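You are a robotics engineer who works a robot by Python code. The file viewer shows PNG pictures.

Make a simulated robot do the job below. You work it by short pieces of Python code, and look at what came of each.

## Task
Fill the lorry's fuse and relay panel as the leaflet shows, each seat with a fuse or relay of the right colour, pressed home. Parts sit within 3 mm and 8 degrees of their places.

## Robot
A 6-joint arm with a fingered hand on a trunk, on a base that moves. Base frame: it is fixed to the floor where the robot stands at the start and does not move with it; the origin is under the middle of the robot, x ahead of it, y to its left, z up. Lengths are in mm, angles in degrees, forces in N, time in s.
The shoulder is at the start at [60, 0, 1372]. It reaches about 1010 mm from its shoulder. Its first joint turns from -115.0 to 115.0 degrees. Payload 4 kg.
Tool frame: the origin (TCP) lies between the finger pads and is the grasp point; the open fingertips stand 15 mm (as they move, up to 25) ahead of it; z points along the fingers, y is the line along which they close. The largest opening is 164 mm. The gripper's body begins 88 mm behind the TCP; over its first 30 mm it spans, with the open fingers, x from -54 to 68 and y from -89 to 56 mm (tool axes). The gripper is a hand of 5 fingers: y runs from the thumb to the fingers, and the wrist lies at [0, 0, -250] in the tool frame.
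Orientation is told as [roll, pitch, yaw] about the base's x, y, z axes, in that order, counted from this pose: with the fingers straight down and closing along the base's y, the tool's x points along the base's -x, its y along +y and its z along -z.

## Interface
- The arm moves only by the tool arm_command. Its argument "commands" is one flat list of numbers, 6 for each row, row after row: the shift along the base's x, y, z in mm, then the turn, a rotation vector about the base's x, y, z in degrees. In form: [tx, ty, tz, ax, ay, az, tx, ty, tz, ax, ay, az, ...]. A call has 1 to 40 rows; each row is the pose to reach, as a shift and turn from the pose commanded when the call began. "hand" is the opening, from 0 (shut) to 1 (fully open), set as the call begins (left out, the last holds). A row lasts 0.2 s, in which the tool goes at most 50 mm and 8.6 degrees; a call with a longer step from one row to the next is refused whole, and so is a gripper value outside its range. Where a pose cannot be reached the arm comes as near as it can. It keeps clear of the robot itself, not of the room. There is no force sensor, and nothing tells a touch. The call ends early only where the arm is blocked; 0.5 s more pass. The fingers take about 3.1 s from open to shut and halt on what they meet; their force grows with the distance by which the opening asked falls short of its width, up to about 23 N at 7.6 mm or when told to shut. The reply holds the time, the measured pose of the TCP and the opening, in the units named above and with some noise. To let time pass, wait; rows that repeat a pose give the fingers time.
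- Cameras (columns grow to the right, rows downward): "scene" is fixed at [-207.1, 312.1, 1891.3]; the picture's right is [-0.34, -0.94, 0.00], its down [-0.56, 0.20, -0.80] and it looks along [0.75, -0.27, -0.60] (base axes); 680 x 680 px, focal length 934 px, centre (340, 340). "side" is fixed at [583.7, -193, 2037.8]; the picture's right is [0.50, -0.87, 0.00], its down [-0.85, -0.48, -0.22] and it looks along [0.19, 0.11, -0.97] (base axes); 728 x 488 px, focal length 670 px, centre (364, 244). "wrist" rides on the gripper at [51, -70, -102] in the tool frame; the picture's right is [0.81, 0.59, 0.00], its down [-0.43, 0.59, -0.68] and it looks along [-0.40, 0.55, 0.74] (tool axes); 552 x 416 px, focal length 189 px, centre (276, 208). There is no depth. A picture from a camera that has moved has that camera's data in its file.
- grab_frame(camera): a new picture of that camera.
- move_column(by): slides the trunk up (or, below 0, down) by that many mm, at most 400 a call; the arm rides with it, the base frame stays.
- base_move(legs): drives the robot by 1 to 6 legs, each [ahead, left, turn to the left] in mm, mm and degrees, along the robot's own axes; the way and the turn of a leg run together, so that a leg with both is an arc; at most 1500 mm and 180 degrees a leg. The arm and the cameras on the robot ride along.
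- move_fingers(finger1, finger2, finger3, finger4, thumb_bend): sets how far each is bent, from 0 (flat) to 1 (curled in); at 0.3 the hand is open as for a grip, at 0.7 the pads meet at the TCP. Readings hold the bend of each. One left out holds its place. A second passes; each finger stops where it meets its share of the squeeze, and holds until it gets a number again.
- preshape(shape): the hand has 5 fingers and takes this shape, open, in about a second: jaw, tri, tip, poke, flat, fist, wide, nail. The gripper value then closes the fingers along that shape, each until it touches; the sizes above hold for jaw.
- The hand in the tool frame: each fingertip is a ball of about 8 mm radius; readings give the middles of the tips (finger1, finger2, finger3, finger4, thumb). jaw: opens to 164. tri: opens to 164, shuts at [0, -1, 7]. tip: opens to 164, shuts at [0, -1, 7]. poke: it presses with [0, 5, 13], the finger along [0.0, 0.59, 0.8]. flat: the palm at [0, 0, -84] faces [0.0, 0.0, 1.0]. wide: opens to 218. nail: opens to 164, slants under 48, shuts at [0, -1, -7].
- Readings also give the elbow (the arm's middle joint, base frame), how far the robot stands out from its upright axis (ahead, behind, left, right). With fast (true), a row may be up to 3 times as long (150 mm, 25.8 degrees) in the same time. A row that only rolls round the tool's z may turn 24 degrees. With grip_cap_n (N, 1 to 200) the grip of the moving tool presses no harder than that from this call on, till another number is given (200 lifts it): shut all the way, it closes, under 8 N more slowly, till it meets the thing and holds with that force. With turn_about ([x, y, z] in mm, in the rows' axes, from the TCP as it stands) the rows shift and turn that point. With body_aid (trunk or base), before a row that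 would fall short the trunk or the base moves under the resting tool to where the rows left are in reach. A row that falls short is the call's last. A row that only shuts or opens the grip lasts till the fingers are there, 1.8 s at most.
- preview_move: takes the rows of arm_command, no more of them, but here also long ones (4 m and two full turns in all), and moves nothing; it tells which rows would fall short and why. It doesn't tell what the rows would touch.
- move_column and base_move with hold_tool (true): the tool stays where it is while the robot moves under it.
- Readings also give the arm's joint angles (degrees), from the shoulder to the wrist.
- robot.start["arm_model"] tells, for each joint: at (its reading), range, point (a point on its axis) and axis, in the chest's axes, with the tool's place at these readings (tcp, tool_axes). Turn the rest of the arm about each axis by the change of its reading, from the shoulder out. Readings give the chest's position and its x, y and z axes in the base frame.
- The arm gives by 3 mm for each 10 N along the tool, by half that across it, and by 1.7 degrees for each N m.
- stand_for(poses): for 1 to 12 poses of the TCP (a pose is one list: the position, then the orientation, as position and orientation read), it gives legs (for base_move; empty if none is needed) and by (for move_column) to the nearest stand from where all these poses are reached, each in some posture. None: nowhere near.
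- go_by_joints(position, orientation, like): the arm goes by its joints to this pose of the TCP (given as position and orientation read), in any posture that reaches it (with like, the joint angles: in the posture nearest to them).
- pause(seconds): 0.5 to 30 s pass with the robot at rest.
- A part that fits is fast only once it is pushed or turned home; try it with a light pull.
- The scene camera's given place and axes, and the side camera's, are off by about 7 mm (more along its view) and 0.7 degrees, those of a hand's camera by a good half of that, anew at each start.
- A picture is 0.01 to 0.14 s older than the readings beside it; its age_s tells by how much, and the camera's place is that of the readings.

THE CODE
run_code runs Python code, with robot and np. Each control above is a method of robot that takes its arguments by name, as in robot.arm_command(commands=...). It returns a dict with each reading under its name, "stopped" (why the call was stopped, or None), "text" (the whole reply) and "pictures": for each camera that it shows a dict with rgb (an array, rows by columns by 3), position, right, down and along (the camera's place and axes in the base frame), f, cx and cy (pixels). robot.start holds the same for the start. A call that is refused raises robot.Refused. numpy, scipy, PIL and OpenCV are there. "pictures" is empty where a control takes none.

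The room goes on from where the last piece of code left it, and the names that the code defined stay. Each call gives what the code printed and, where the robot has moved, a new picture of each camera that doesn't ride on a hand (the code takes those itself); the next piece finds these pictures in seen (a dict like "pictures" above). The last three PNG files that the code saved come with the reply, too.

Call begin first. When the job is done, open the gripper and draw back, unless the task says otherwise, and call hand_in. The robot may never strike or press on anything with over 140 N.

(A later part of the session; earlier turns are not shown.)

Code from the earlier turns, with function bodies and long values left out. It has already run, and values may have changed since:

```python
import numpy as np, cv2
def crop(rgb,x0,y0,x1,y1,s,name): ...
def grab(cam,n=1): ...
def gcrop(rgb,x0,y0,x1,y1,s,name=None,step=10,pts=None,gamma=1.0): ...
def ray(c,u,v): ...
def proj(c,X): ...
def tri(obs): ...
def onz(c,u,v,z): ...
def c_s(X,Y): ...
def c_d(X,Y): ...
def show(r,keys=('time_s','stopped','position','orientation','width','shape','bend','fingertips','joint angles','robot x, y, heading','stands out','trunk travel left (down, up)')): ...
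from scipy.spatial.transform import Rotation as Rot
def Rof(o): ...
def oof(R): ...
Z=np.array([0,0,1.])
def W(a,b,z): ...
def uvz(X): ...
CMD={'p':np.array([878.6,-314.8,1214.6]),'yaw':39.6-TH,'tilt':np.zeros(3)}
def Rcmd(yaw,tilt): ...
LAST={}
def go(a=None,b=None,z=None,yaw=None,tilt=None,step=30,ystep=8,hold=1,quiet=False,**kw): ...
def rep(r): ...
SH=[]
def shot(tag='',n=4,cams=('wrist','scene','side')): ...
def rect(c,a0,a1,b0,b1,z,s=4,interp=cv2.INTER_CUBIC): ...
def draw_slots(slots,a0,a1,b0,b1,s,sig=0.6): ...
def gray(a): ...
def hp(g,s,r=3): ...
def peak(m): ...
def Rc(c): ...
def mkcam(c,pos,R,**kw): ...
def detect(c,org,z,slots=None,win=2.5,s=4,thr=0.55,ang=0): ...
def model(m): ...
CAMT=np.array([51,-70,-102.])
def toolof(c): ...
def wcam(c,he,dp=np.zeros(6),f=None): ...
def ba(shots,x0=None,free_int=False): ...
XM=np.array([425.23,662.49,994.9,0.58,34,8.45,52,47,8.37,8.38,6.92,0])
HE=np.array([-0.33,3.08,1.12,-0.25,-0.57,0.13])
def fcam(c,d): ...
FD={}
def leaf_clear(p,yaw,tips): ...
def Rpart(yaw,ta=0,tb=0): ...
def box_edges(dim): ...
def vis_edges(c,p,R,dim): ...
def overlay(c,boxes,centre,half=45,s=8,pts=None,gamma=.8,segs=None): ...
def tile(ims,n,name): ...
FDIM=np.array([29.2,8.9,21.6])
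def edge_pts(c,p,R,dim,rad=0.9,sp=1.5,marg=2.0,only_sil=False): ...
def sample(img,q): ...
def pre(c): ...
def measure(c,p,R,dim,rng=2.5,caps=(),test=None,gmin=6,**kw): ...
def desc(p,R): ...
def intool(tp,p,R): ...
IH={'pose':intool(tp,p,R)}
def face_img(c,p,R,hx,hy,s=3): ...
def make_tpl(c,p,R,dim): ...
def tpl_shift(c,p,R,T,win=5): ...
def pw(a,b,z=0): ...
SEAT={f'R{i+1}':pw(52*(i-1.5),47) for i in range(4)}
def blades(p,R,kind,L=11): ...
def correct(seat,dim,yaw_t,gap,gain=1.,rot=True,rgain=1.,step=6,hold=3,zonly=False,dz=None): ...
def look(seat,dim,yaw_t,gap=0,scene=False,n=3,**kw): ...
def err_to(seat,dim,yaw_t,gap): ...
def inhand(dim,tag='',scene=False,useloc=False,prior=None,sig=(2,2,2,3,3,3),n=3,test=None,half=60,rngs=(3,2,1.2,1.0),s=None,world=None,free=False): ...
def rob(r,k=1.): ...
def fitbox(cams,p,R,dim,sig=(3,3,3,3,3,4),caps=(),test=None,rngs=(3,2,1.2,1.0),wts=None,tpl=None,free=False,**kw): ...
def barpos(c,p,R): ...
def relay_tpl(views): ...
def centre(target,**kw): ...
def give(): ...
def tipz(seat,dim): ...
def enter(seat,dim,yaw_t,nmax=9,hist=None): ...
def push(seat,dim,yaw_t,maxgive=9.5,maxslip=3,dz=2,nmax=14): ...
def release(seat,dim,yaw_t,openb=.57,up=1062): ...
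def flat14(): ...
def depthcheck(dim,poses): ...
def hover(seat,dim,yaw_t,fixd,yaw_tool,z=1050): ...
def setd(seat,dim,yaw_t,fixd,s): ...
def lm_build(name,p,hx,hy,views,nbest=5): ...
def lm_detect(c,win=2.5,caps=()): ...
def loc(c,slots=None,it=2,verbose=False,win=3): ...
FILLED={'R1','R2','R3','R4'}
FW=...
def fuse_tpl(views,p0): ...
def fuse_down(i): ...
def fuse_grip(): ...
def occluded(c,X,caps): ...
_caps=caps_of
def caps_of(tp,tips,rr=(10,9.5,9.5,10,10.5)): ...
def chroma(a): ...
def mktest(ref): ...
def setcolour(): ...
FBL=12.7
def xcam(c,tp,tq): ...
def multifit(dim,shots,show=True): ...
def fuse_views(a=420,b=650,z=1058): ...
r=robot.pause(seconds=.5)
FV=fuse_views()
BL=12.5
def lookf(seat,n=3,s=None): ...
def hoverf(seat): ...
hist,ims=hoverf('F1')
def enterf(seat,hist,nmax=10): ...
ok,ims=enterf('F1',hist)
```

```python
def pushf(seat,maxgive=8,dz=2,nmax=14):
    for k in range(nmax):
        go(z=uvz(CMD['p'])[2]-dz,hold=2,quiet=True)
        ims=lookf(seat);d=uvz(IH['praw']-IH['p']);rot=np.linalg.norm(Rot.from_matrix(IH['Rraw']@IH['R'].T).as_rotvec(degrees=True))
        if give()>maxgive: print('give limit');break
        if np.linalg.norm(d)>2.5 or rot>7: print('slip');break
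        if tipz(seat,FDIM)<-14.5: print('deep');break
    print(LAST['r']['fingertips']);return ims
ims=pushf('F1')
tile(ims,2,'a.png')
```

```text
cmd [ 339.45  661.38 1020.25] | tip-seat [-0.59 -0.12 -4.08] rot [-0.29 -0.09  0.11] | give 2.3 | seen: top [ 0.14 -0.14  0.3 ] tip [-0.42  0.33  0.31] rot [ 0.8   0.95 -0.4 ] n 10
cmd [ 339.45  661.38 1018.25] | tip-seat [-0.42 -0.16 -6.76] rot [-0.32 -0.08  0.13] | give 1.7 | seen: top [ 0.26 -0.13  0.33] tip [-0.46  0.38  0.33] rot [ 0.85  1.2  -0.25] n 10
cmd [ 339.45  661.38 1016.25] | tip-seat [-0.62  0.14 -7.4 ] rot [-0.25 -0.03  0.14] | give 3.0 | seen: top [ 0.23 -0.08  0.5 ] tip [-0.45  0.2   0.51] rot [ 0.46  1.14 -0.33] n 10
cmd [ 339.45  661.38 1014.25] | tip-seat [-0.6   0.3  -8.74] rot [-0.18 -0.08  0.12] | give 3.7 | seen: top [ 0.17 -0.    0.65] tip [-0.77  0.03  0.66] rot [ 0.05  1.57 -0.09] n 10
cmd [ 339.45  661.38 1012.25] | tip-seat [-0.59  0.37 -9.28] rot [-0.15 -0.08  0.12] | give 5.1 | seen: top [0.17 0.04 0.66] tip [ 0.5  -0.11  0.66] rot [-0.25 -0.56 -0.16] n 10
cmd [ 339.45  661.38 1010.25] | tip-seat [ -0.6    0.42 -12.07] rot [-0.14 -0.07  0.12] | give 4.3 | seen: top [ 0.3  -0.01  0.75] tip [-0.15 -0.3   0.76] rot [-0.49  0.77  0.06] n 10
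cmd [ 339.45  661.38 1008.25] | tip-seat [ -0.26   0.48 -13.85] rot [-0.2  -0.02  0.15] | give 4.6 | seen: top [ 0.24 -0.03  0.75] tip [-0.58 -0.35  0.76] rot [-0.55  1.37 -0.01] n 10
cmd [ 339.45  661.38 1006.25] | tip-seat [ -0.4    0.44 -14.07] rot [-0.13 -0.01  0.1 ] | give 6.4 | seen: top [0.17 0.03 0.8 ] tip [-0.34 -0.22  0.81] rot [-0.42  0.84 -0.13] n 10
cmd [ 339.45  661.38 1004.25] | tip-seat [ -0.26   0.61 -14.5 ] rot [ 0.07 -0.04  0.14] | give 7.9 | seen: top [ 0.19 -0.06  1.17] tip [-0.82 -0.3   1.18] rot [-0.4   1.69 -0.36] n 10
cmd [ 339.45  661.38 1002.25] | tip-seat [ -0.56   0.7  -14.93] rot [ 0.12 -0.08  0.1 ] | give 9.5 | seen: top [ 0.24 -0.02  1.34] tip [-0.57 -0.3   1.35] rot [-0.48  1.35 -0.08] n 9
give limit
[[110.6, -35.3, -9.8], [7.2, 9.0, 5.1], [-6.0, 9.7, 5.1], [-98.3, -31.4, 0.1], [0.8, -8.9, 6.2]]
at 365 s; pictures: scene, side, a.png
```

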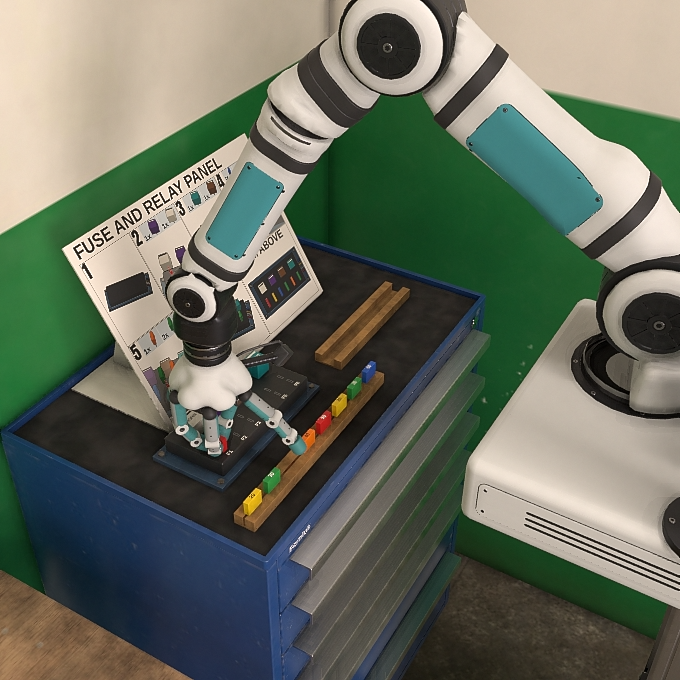

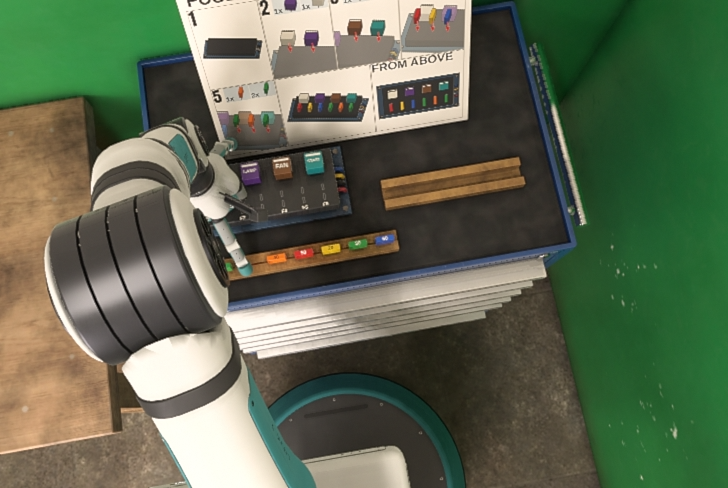

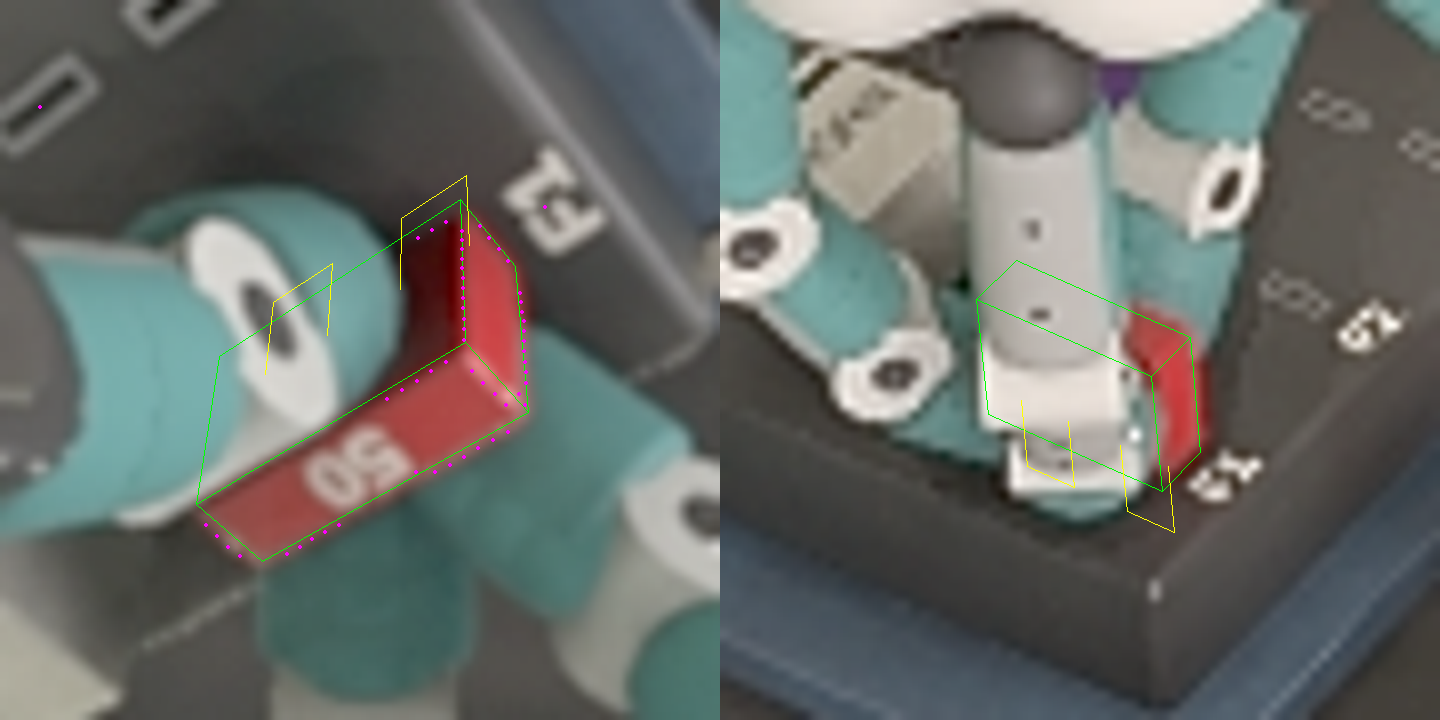

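```python
cs=IH['cs'];q=proj(cs,IH['praw']-10*Z)[0];x0=int(q[0]-36);y0=int(q[1]-36);tp=IH['tp']
rad=tp[1]@np.array([-.588,.809,0]);nrm=np.cross(rad,Z)
def onplane(X,Y,off=0):
    o,d=ray(cs,x0+(X-720)/10,y0+Y/10);n=nrm*np.sign(nrm@(o-tp[0]));t=((tp[0]+n*off-o)@n)/(d@n);P=o+t*d-tp[0];return np.array([P@rad,(P+tp[0])[2]-XM[2]])
print('DIP (r, height over panel)',onplane(895,374,8),'PIP',onplane(755,247,9),'tip height',uvz(tp[0])[2]-5.3-XM[2])
print('outline',[onplane(*p) for p in [(970,460),(920,450),(885,432),(845,405),(800,360),(760,315)]])
zt=uvz(IH['tp'][0])[2]
go(z=zt+3,step=3,hold=3,quiet=True);lookf('F1')
go(z=zt-.3,step=3,hold=2,quiet=True);lookf('F1')
r=robot.move_fingers(thumb_bend=.62,finger2=.665,finger3=.665);LAST['r']=r;print(r['bend'],r['fingertips'])
ims=lookf('F1')
r=robot.pause(seconds=1);print(r['bend'],r['fingertips'])
tile(ims,2,'a.png')
```

```text
DIP (r, height over panel) [28.29 25.35] PIP [44.94 54.71] tip height 11.547575325415437
outline [array([17.91, -1.33]), array([24.56,  2.86]), array([29.02,  7.76]), array([33.98, 14.49]), array([39.29, 24.59]), array([43.86, 34.34])]
cmd [ 339.45  661.38 1014.75] | tip-seat [ -0.09   0.35 -13.06] rot [-0.24 -0.03  0.13] | give -1.1 | seen: top [ 0.41 -0.18  0.07] tip [-0.57 -0.36  0.08] rot [-0.31  1.64  0.01] n 10
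cmd [ 339.45  661.38 1011.45] | tip-seat [ -0.09   0.47 -13.45] rot [-0.18 -0.01  0.12] | give 1.8 | seen: top [ 0.32 -0.18  0.26] tip [-0.83 -0.42  0.28] rot [-0.41  1.93 -0.08] n 10
[0.07, 0.66, 0.66, 0.2, 0.62] [[110.6, -35.3, -9.8], [9.9, 13.6, 7.1], [-10.2, 14.3, 7.0], [-98.3, -31.4, 0.1], [-0.2, -24.3, 7.0]]
cmd [ 339.45  661.38 1011.45] | tip-seat [ -0.23   1.   -13.95] rot [-0.19 -0.1   0.09] | give 1.3 | seen: top [-0.01 -0.59  0.51] tip [-0.96 -0.78  0.53] rot [-0.32  1.59  0.12] n 7
[0.07, 0.66, 0.66, 0.2, 0.62] [[110.6, -35.3, -9.8], [10.2, 12.6, 6.9], [-10.2, 14.3, 7.0], [-98.3, -31.4, 0.1], [0.4, -25.2, 7.4]]
at 370 s; pictures: scene, side, a.png
```

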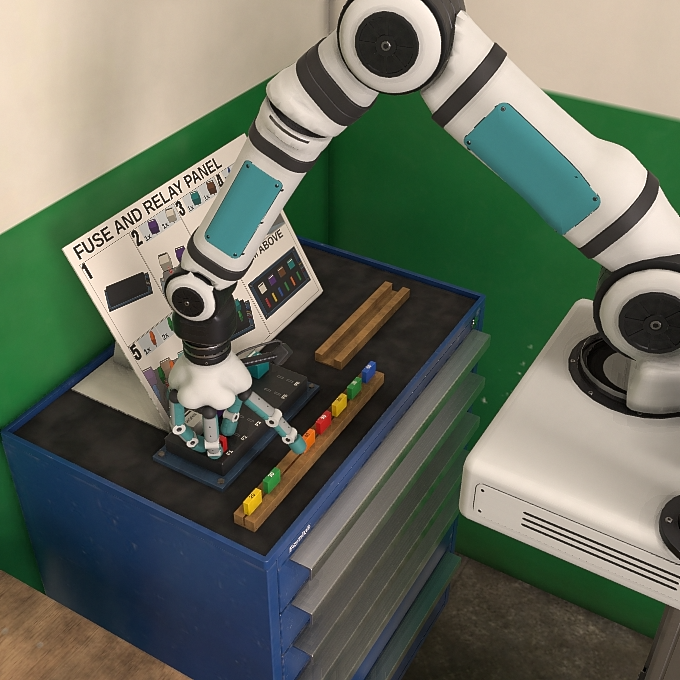

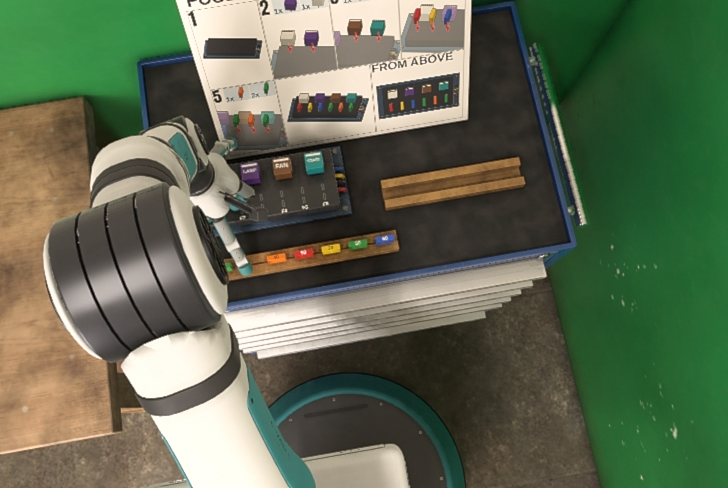

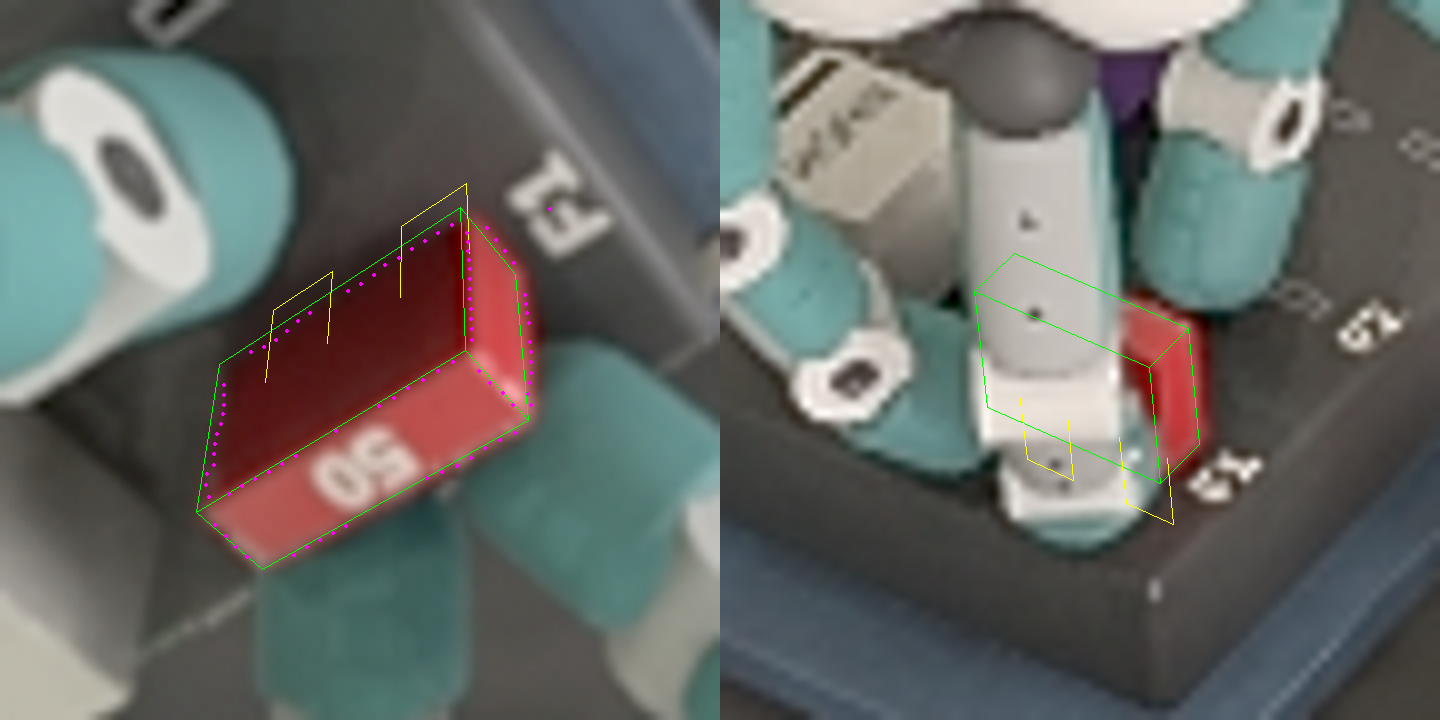

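```python
FILLED.add('F1')
go(z=1032,step=6,hold=0,quiet=True);go(z=1062,step=15,hold=0,quiet=True)
go(450,600,1065,-50,tilt=[0,0,0],hold=0,quiet=True)
r=robot.preshape(shape='tri')
def fuse_down(i,z=999.8):
    IH.clear();q=uvz(FW[i])
    go(q[0],q[1]+0,1050,-89.4,tilt=[0,0,0],hand=.16,hold=7,quiet=True)
    go(z=1030,step=12,hold=2,quiet=True);wp=(FW[i],Rpart(.58))
    i1=inhand(FDIM,'hover',world=wp,sig=(2,2,.1,.1,.1,1),free=True,useloc=True,half=45)
    go(z=z,step=8,hold=3,quiet=True)
    i2=inhand(FDIM,'down',world=wp,sig=(2,2,.1,.1,.1,1),free=True,useloc=True,half=45,n=5)
    for k in range(2):
        if np.linalg.norm(IH['pose'][0][:2]-[0,0])>.8:
            centre(np.array([0,0.]),quiet=True);i2=inhand(FDIM,'centred',world=wp,sig=(2,2,.1,.1,.1,1),free=True,useloc=True,half=45,n=5)
    print(LAST['r']['fingertips']);setcolour()
    return i2
i1=fuse_down(5)
s=SH[-1];cs=fcam(s['scene'],FD['scene']);cd=fcam(grab('side',6),FD['side'])
nomf=lambda k:(SEAT[k]+21.6*Z,Rpart(90.58),FDIM)
p,R,pts,sd,e=fitbox([cs,cd],*nomf('F1'),sig=(2,2,2,.5,.5,2),rngs=(1.5,1,1),free=True);print(desc(p,R),uvz(p-nomf('F1')[0]))
tile(i1+[overlay(cs,[nomf('F1')],SEAT['F1']+10*Z,30,12),overlay(cd,[nomf('F1')],SEAT['F1']+10*Z,30,12)],2,'a.png')
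```

```text
hover top [ 507.17  567.15 1000.9 ] yaw 0.41 lean(u,v) -0.01 0.02 | tool [ 0.56  0.77 31.38] up [ 0.16 -0.03] | sd [0.1  0.07 0.1 ] e 0.10 slots 4 dist 156.80 [0.17 0.  ]
down top [ 506.97  567.04 1000.9 ] yaw 0.62 lean(u,v) -0.00 0.00 | tool [0.29 0.66 0.08] up [ 0.12 -0.12] | sd [0.07 0.08 0.1 ] e 0.12 slots 7 dist 131.52 [0.09 0.  ]
[[109.4, -35.2, -8.1], [12.2, 17.7, 5.8], [-12.0, 16.8, 6.6], [-113.3, -36.7, -11.0], [-0.2, -21.6, 5.5]]
colour [157. 129.  32.]
top [ 339.72  661.14 1016.99] yaw 90.44 lean(u,v) 0.01 0.24 [-0.52 -0.49  0.49]
at 380 s; pictures: scene, side, a.png
```

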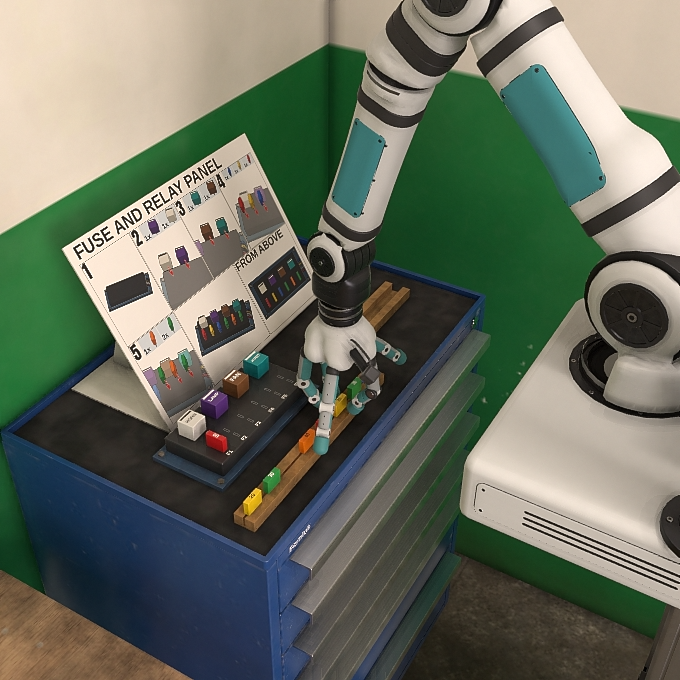

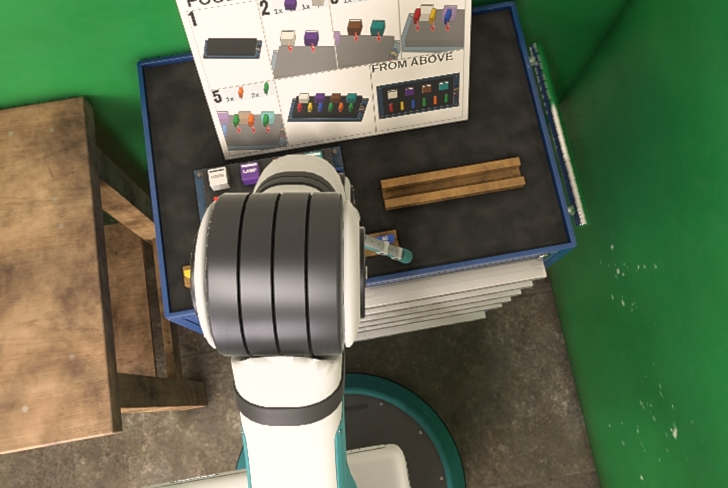

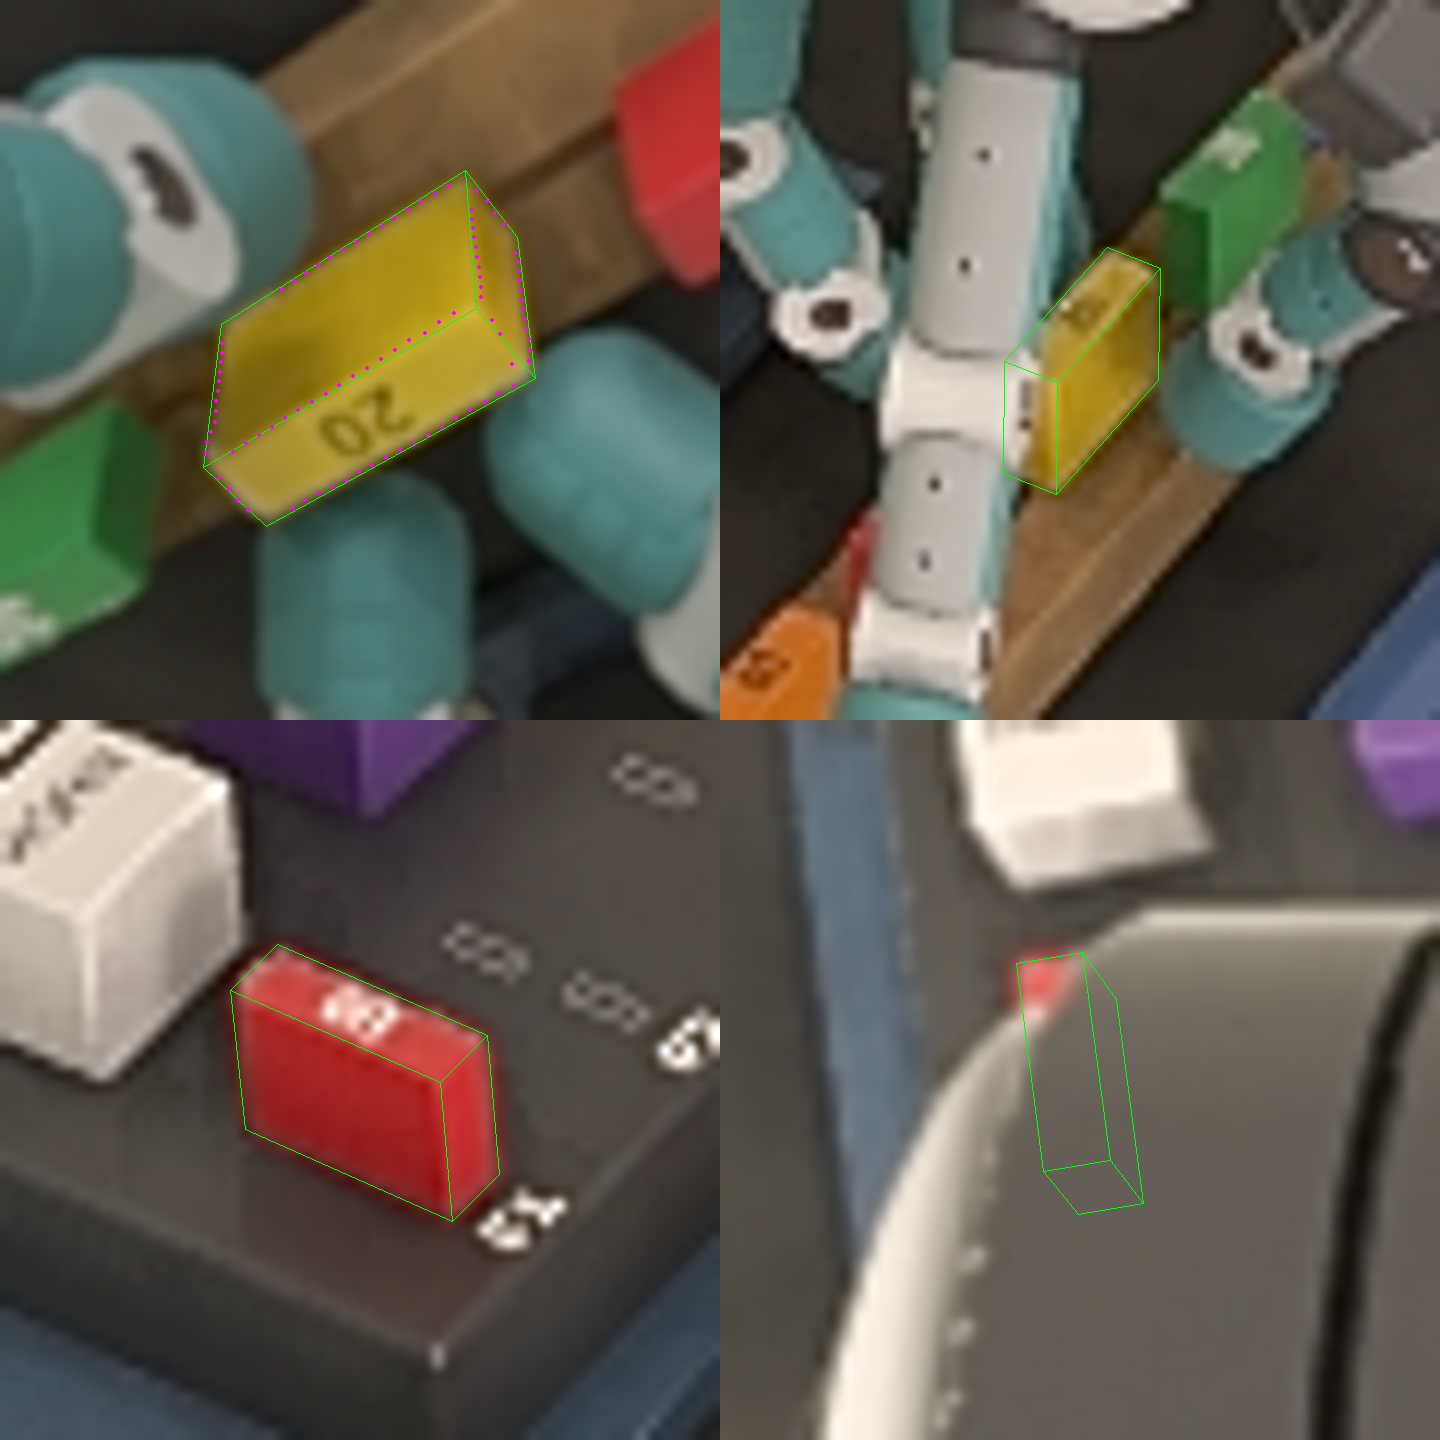

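```python
def fuse_views(a=440,b=645,z=1058):
    out=[]
    for yw in (-90,-50,-40,-30):
        go(a,b,z,yw,step=20,hold=4,quiet=True);out.append(shot('fv',6,cams=('wrist','scene')))
    return out
def fuse_take():
    fuse_grip()
    go(z=1058,hold=0,quiet=True)
    for i in range(3):
        r=robot.move_fingers(finger1=0,finger4=0.2)
        if r['bend'][0]<.04: break
    r=robot.pause(seconds=.5);print(r['bend'],r['fingertips'])
    FV=fuse_views()
    pt,Rt=IH['pose'];d=pt-(CAMT+HE[:3]);IH['pose']=(pt+d*(.5-pt[1])/d[1]*.7,Rt)
    return multifit(FDIM,FV)
ims=fuse_take()
tile(ims,3,'a.png')
```

```text
t382 cmd [507.1  567.05 999.8 ] yaw -89.4 err [-0.56 -0.64  1.5 ] [-0.1 -0.1 -0.3] w 6.2 chest z 1371.0
[0.24, 0.69, 0.69, 0.23, 0.68] [[93.3, -30.0, 3.0], [6.1, 8.5, 6.1], [-6.5, 8.0, 5.8], [-94.4, -31.3, 3.6], [0.3, -10.8, 6.3]]
shut top [ 506.81  564.62 1002.  ] yaw 1.75 lean(u,v) 1.89 -4.45 | tool [ 0.57 -1.95 -0.98] up [-1.75 -4.58] | sd [0.25 0.35 0.52] e 0.17 slots 6 dist 129.27 []
t384 cmd [ 507.1   567.05 1045.  ] yaw -89.4 err [ 0.51 -1.39  0.8 ] [-0.1 -0.1 -0.3] w 6.2 chest z 1371.0
[0.27, 0.69, 0.69, 0.23, 0.68] [[89.3, -28.7, 4.9], [6.1, 8.5, 6.1], [-6.5, 8.0, 5.8], [-92.2, -29.6, 3.4], [0.3, -10.8, 6.3]]
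lifted top [ 506.31  562.78 1047.24] yaw 1.01 lean(u,v) 2.01 -3.65 | tool [ 0.76 -2.25 -1.55] up [-1.94 -3.79] | sd [0.2  0.28 0.41] e 0.18 slots 6 dist 128.60 []
[0.0, 0.69, 0.69, 0.2, 0.68] [[112.7, -35.9, -10.3], [6.1, 8.5, 6.1], [-6.5, 8.0, 5.8], [-97.5, -32.0, -0.5], [0.3, -10.8, 6.3]]
multi: tool [ 0.24 -1.67 -0.77] up [-1.82 -2.56] yaw 1.08 sd [0.04 0.08 0.09 0.31 0.25 0.27] e 0.09 slots [9, 13, 13, 12] [ 0.1   0.07 -0.08 -0.07  0.01  0.06  0.08  0.08 -0.09]
at 394 s; pictures: scene, side, a.png
```

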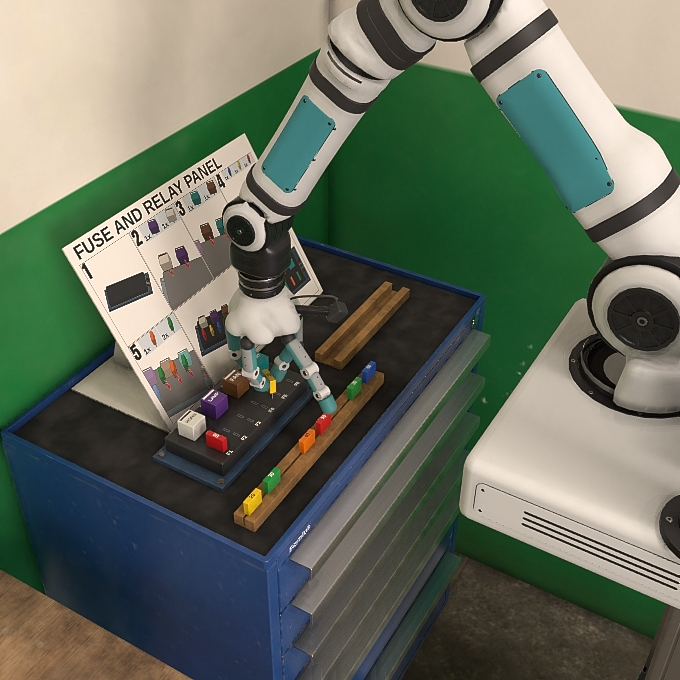

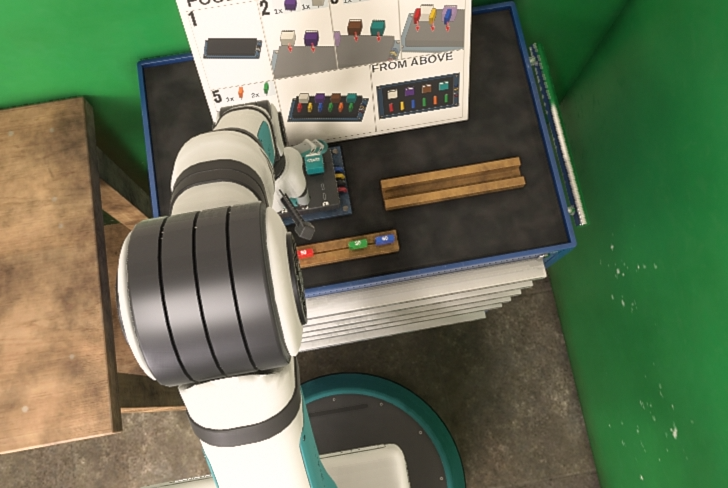

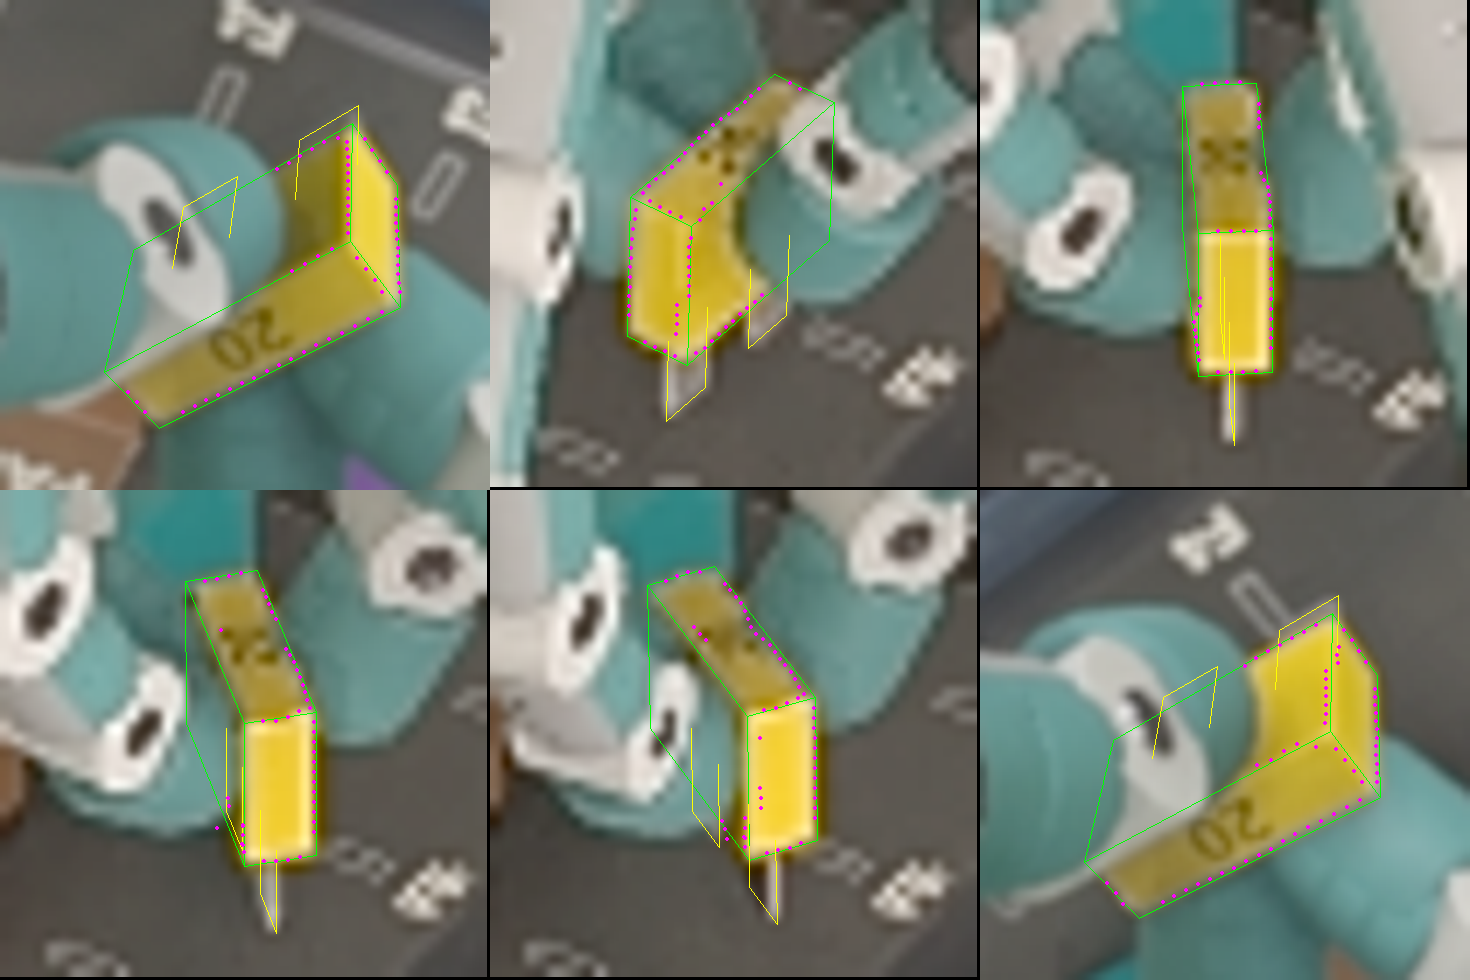

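```python
def partpush(seat,depth=-7.6):
    for k in range(10):
        tz=tipz(seat,FDIM)
        if tz<depth: break
        go(z=uvz(CMD['p'])[2]-(1.6 if tz>depth+2 else 1.0),hold=2,quiet=True)
        ims=lookf(seat);d=uvz(IH['praw']-IH['p']);rot=np.linalg.norm(Rot.from_matrix(IH['Rraw']@IH['R'].T).as_rotvec(degrees=True))
        if give()>5.5: print('give limit');break
        if np.linalg.norm(d)>2.5 or rot>7: print('slip');break
    return ims
hist,i1=hoverf('F2')
ok,i2=enterf('F2',hist)
if ok: i2=partpush('F2')
tile(i1+i2,2,'a.png')
```

```text
cmd [ 372.58  662.21 1042.16] | tip-seat [ 1.71 -0.22 13.01] rot [-0.14  0.02 -0.22] | give -1.0 | seen: top [ 0.09 -0.09  0.25] tip [ 0.28 -0.63  0.26] rot [-0.91 -0.32  0.8 ] n 14
cmd [ 371.19  662.32 1036.95] | tip-seat [0.32 1.01 7.87] rot [-0.19  0.01 -0.22] | give -0.9 | seen: top [ 0.08 -0.09  0.26] tip [ 0.31 -0.65  0.26] rot [-0.94 -0.39  0.83] n 13
cmd [ 371.    661.72 1033.08] | tip-seat [-0.57 -0.13  3.84] rot [-0.18  0.02 -0.24] | give -1.1 | seen: top [ 0.32 -0.27  0.61] tip [ 0.42 -0.51  0.61] rot [-0.4  -0.17  0.58] n 12
[0.06 0.07 0.1 ] {'F3a': [0.03, -0.06], 'F3b': [0.01, -0.06], 'F4a': [-0.0, -0.01], 'F4b': [-0.01, -0.01], 'F5a': [0.03, 0.08], 'L1': [-0.03, -0.05], 'L2': [-0.01, 0.03], 'L3': [-0.02, 0.04], 'L4': [-0.02, 0.03], 'T1': [0.11, 0.04], 'T3': [0.15, 0.04], 'T4': [-1.09, -0.92]}
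cmd [ 371.23  661.58 1031.78] | tip-seat [-0.64 -0.75  2.74] rot [-0.24  0.04 -0.22] | give -0.9 | seen: top [ 0.32 -0.26  0.61] tip [ 0.32 -0.5   0.62] rot [-0.4   0.01  0.6 ] n 11
cmd [ 371.44  661.83 1030.48] | tip-seat [ 0.41 -0.4   1.74] rot [-0.24  0.05 -0.21] | give -0.6 | seen: top [ 0.34 -0.28  0.65] tip [ 0.37 -0.49  0.65] rot [-0.36 -0.04  0.58] n 11
cmd [ 371.34  661.93 1029.48] | tip-seat [-0.51 -0.05  0.72] rot [-0.23  0.03 -0.2 ] | give -0.6 | seen: top [ 0.34 -0.29  0.66] tip [ 0.43 -0.52  0.66] rot [-0.39 -0.14  0.62] n 11
cmd [ 371.44  661.94 1028.48] | tip-seat [-0.45 -0.11  0.83] rot [-0.23  0.04 -0.2 ] | give 0.5 | seen: top [ 0.33 -0.28  0.64] tip [ 0.46 -0.48  0.64] rot [-0.34 -0.2   0.58] n 11
cmd [ 371.64  662.09 1027.48] | tip-seat [-0.09  0.04 -0.17] rot [-0.21  0.04 -0.22] | give 0.5 | seen: top [ 0.36 -0.3   0.67] tip [ 0.54 -0.52  0.68] rot [-0.37 -0.3   0.65] n 11
cmd [ 371.64  662.09 1026.48] | tip-seat [-0.46  0.28 -1.17] rot [-0.25  0.02 -0.19] | give 0.5 | seen: top [ 0.28 -0.28  0.64] tip [ 1.   -0.63  0.65] rot [-0.59 -1.2   0.85] n 11
cmd [ 371.64  662.09 1025.48] | tip-seat [ 0.09  0.18 -1.81] rot [-0.13  0.06 -0.17] | give 0.9 | seen: top [ 0.3  -0.26  0.63] tip [ 0.33 -0.57  0.63] rot [-0.52 -0.03  0.77] n 11
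cmd [ 371.64  662.09 1024.48] | tip-seat [ 0.04 -0.24 -2.91] rot [-0.22  0.05 -0.18] | give 0.8 | seen: top [ 0.32 -0.29  0.76] tip [ 0.2  -0.2   0.76] rot [0.16 0.2  0.8 ] n 11
entered
cmd [ 371.64  662.09 1022.88] | tip-seat [ 0.15  0.45 -3.51] rot [-0.19  0.06 -0.17] | give 1.8 | seen: top [ 0.29 -0.2   0.73] tip [-0.04 -0.91  0.74] rot [-1.19  0.56  0.74] n 10
cmd [ 371.64  662.09 1021.28] | tip-seat [-0.25  0.39 -5.08] rot [-0.25  0.01 -0.21] | give 1.8 | seen: top [ 0.26 -0.21  0.75] tip [ 0.1  -0.69  0.75] rot [-0.81  0.28  0.86] n 10
cmd [ 371.64  662.09 1019.68] | tip-seat [-0.1   0.85 -6.37] rot [-0.19  0.01 -0.21] | give 2.1 | seen: top [ 0.33 -0.25  0.87] tip [ 1.36 -1.43  0.91] rot [-2.   -1.71  1.11] n 10
cmd [ 371.64  662.09 1018.68] | tip-seat [-0.18  0.56 -6.89] rot [-0.14  0.02 -0.21] | give 2.6 | seen: top [ 0.29 -0.22  0.9 ] tip [ 1.38 -0.81  0.92] rot [-1.   -1.82  0.77] n 10
cmd [ 371.64  662.09 1017.68] | tip-seat [-0.17  0.71 -7.23] rot [-0.18  0.04 -0.21] | give 3.3 | seen: top [ 0.3  -0.2   0.98] tip [ 1.19 -1.11  1.01] rot [-1.54 -1.48  0.87] n 10
cmd [ 371.64  662.09 1016.68] | tip-seat [-0.25  0.58 -7.81] rot [-0.19 -0.   -0.2 ] | give 3.7 | seen: top [ 0.22 -0.13  0.92] tip [ 1.11 -0.92  0.94] rot [-1.33 -1.49  0.71] n 10
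at 408 s; pictures: scene, side, a.png
```

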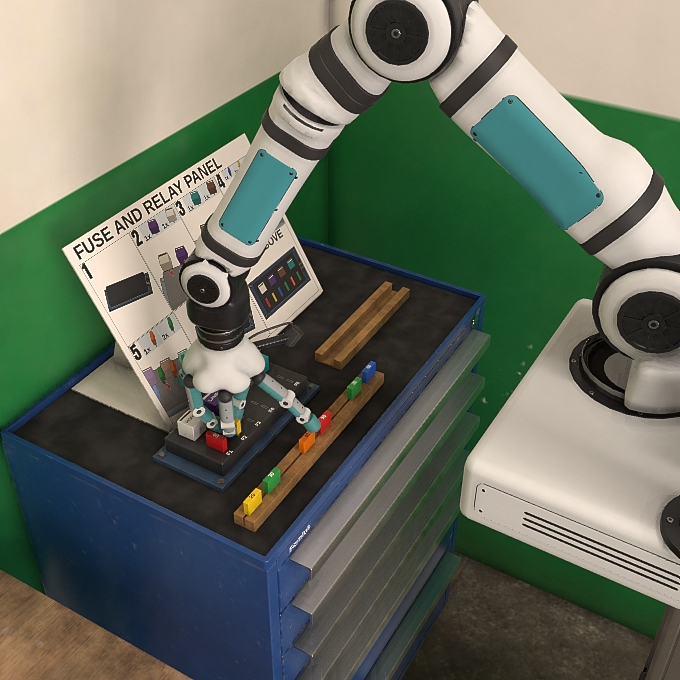

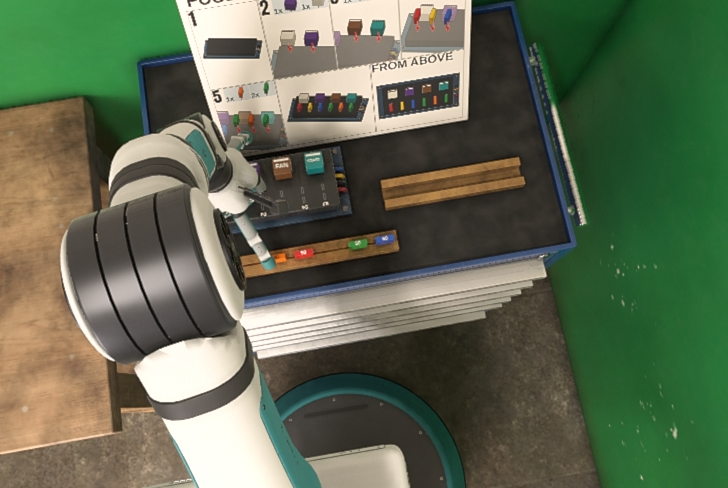

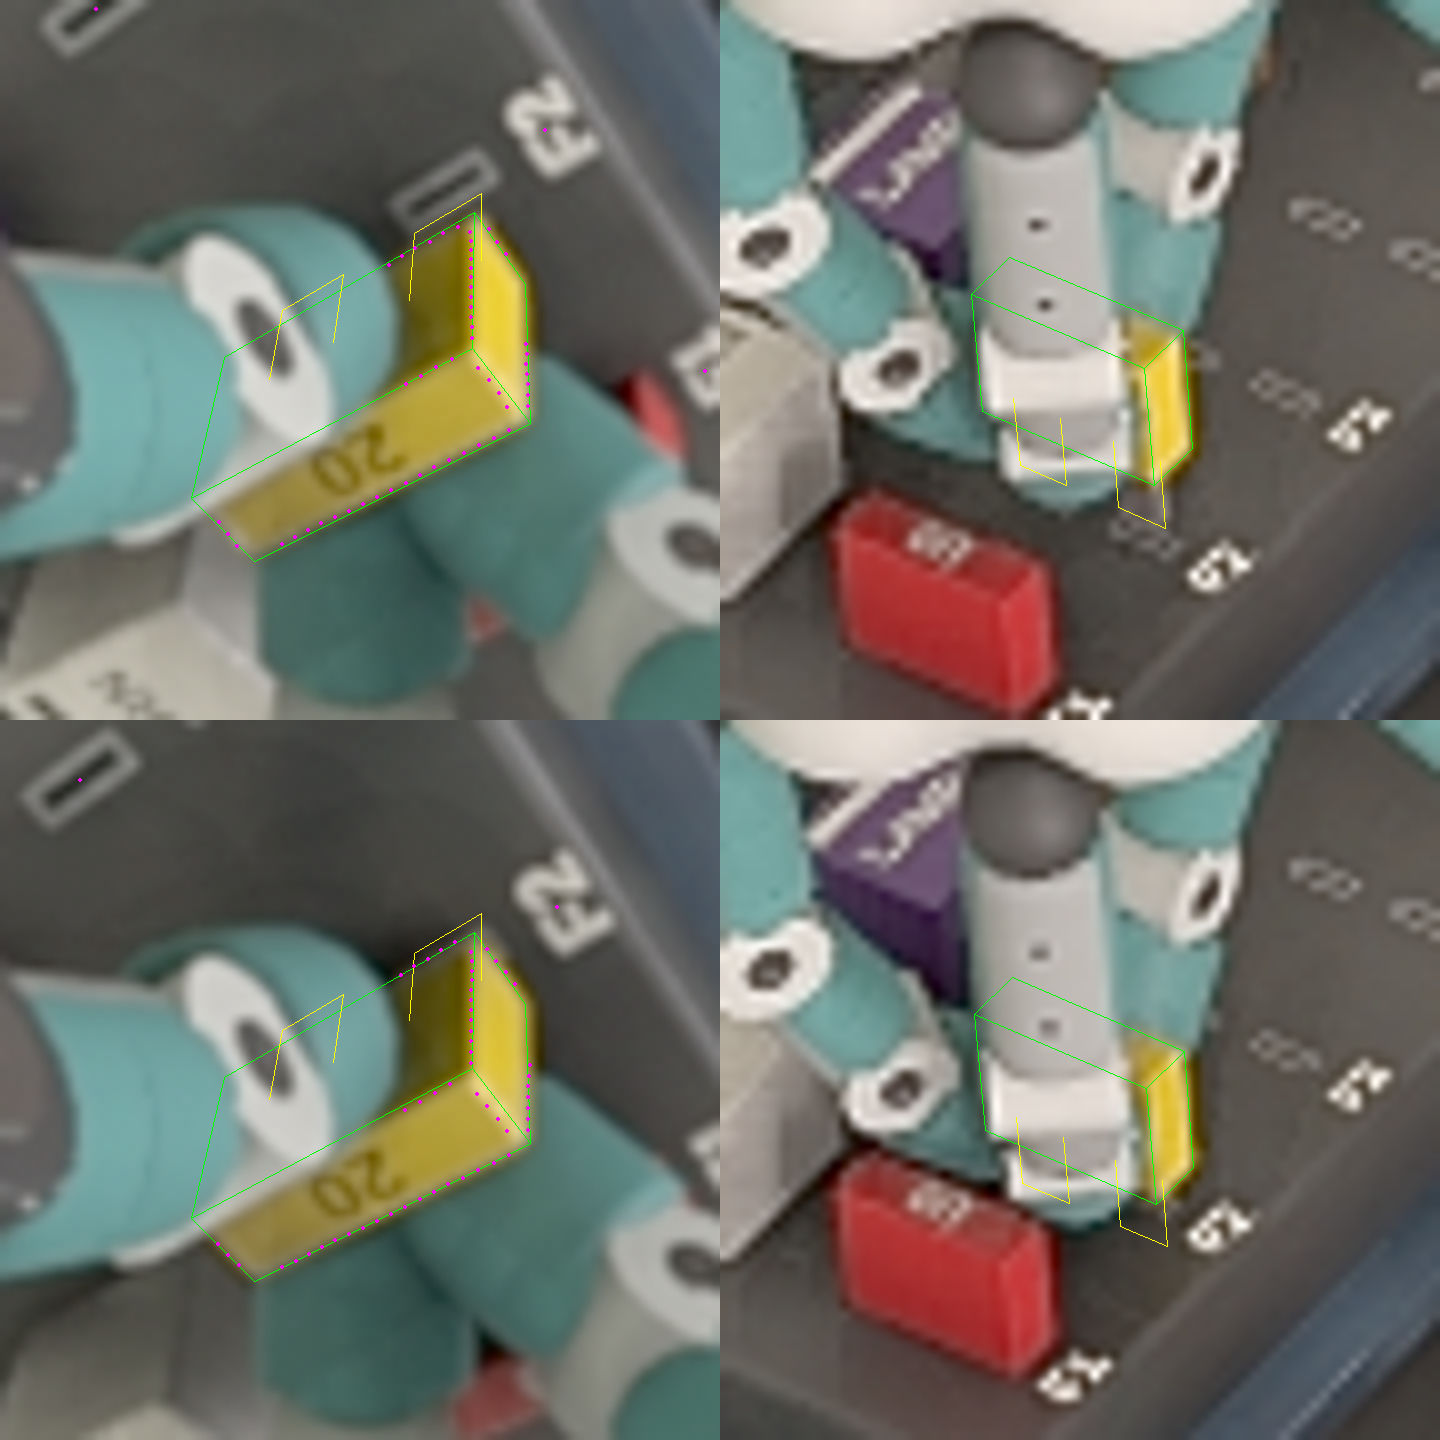

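```python
def fuse_on_panel(seat,h,tag='',n=4):
    s=shot(tag,n,cams=('wrist','scene'));c,tp,det=loc(s['wrist']);cs=fcam(s['scene'],FD['scene']);caps=caps_of(tp,s['r']['fingertips']);best=None
    # the fuse can only slide along z in its slots: search its height, then refine
    for hh in h:
        p,R,pts,sd,e=fitbox([c,cs],SEAT[seat]+(21.6+hh)*Z,Rpart(90.58),FDIM,sig=(.3,.3,2,1.5,1.5,1),caps=caps,test=IH.get('test'),rngs=(1.8,1.3,1),free=True)
        sc=sum(len(x) for x in pts)/(e+.15)
        if best is None or sc>best[0]: best=(sc,p,R,pts,e)
    sc,p,R,pts,e=best;IH.update(tp=tp,c=c,cs=cs,top=uvz(p)[2]-XM[2]-21.6)
    print(tag,'cmd',uvz(CMD['p']),'tcp-cmd',uvz(tp[0]-CMD['p']),'| proud by %.2f'%IH['top'],desc(p,R),'pts',[len(x) for x in pts],'n',len(det))
    return [overlay(c,[(p,R,FDIM)],p-10*Z,45,8,pts[0],gamma=.65),overlay(cs,[(p,R,FDIM)],p-5*Z,36,10,pts[1],gamma=.65)]
def letgo(seat):
    zt=uvz(IH['tp'][0])[2]
    go(z=zt-.5,step=3,hold=2,quiet=True);lookf(seat)
    r=robot.move_fingers(thumb_bend=.63,finger2=.67,finger3=.67);LAST['r']=r;print(r['bend'],r['fingertips'])
    go(z=zt+26,step=5,hold=3,quiet=True)
    return fuse_on_panel(seat,(4,6,8,10),'free')
ims=letgo('F2')
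tile(ims,2,'a.png')
```

```text
cmd [ 371.64  662.09 1019.85] | tip-seat [-0.03  0.45 -7.48] rot [-0.24  0.03 -0.19] | give 0.8 | seen: top [ 0.34 -0.07  0.74] tip [ 0.8  -0.82  0.75] rot [-1.25 -0.76  0.58] n 10
[0.0, 0.67, 0.66, 0.2, 0.63] [[112.7, -35.9, -10.3], [9.0, 12.4, 7.4], [-9.0, 11.6, 7.1], [-97.5, -32.0, -0.5], [-0.2, -24.0, 5.4]]
free cmd [ 371.64  662.09 1046.35] tcp-cmd [ 0.52 -0.52 -0.53] | proud by 5.08 top [ 374.38  662.71 1021.58] yaw 90.68 lean(u,v) 0.46 1.47 pts [73, 60] n 13
at 412 s; pictures: scene, side, a.png
```

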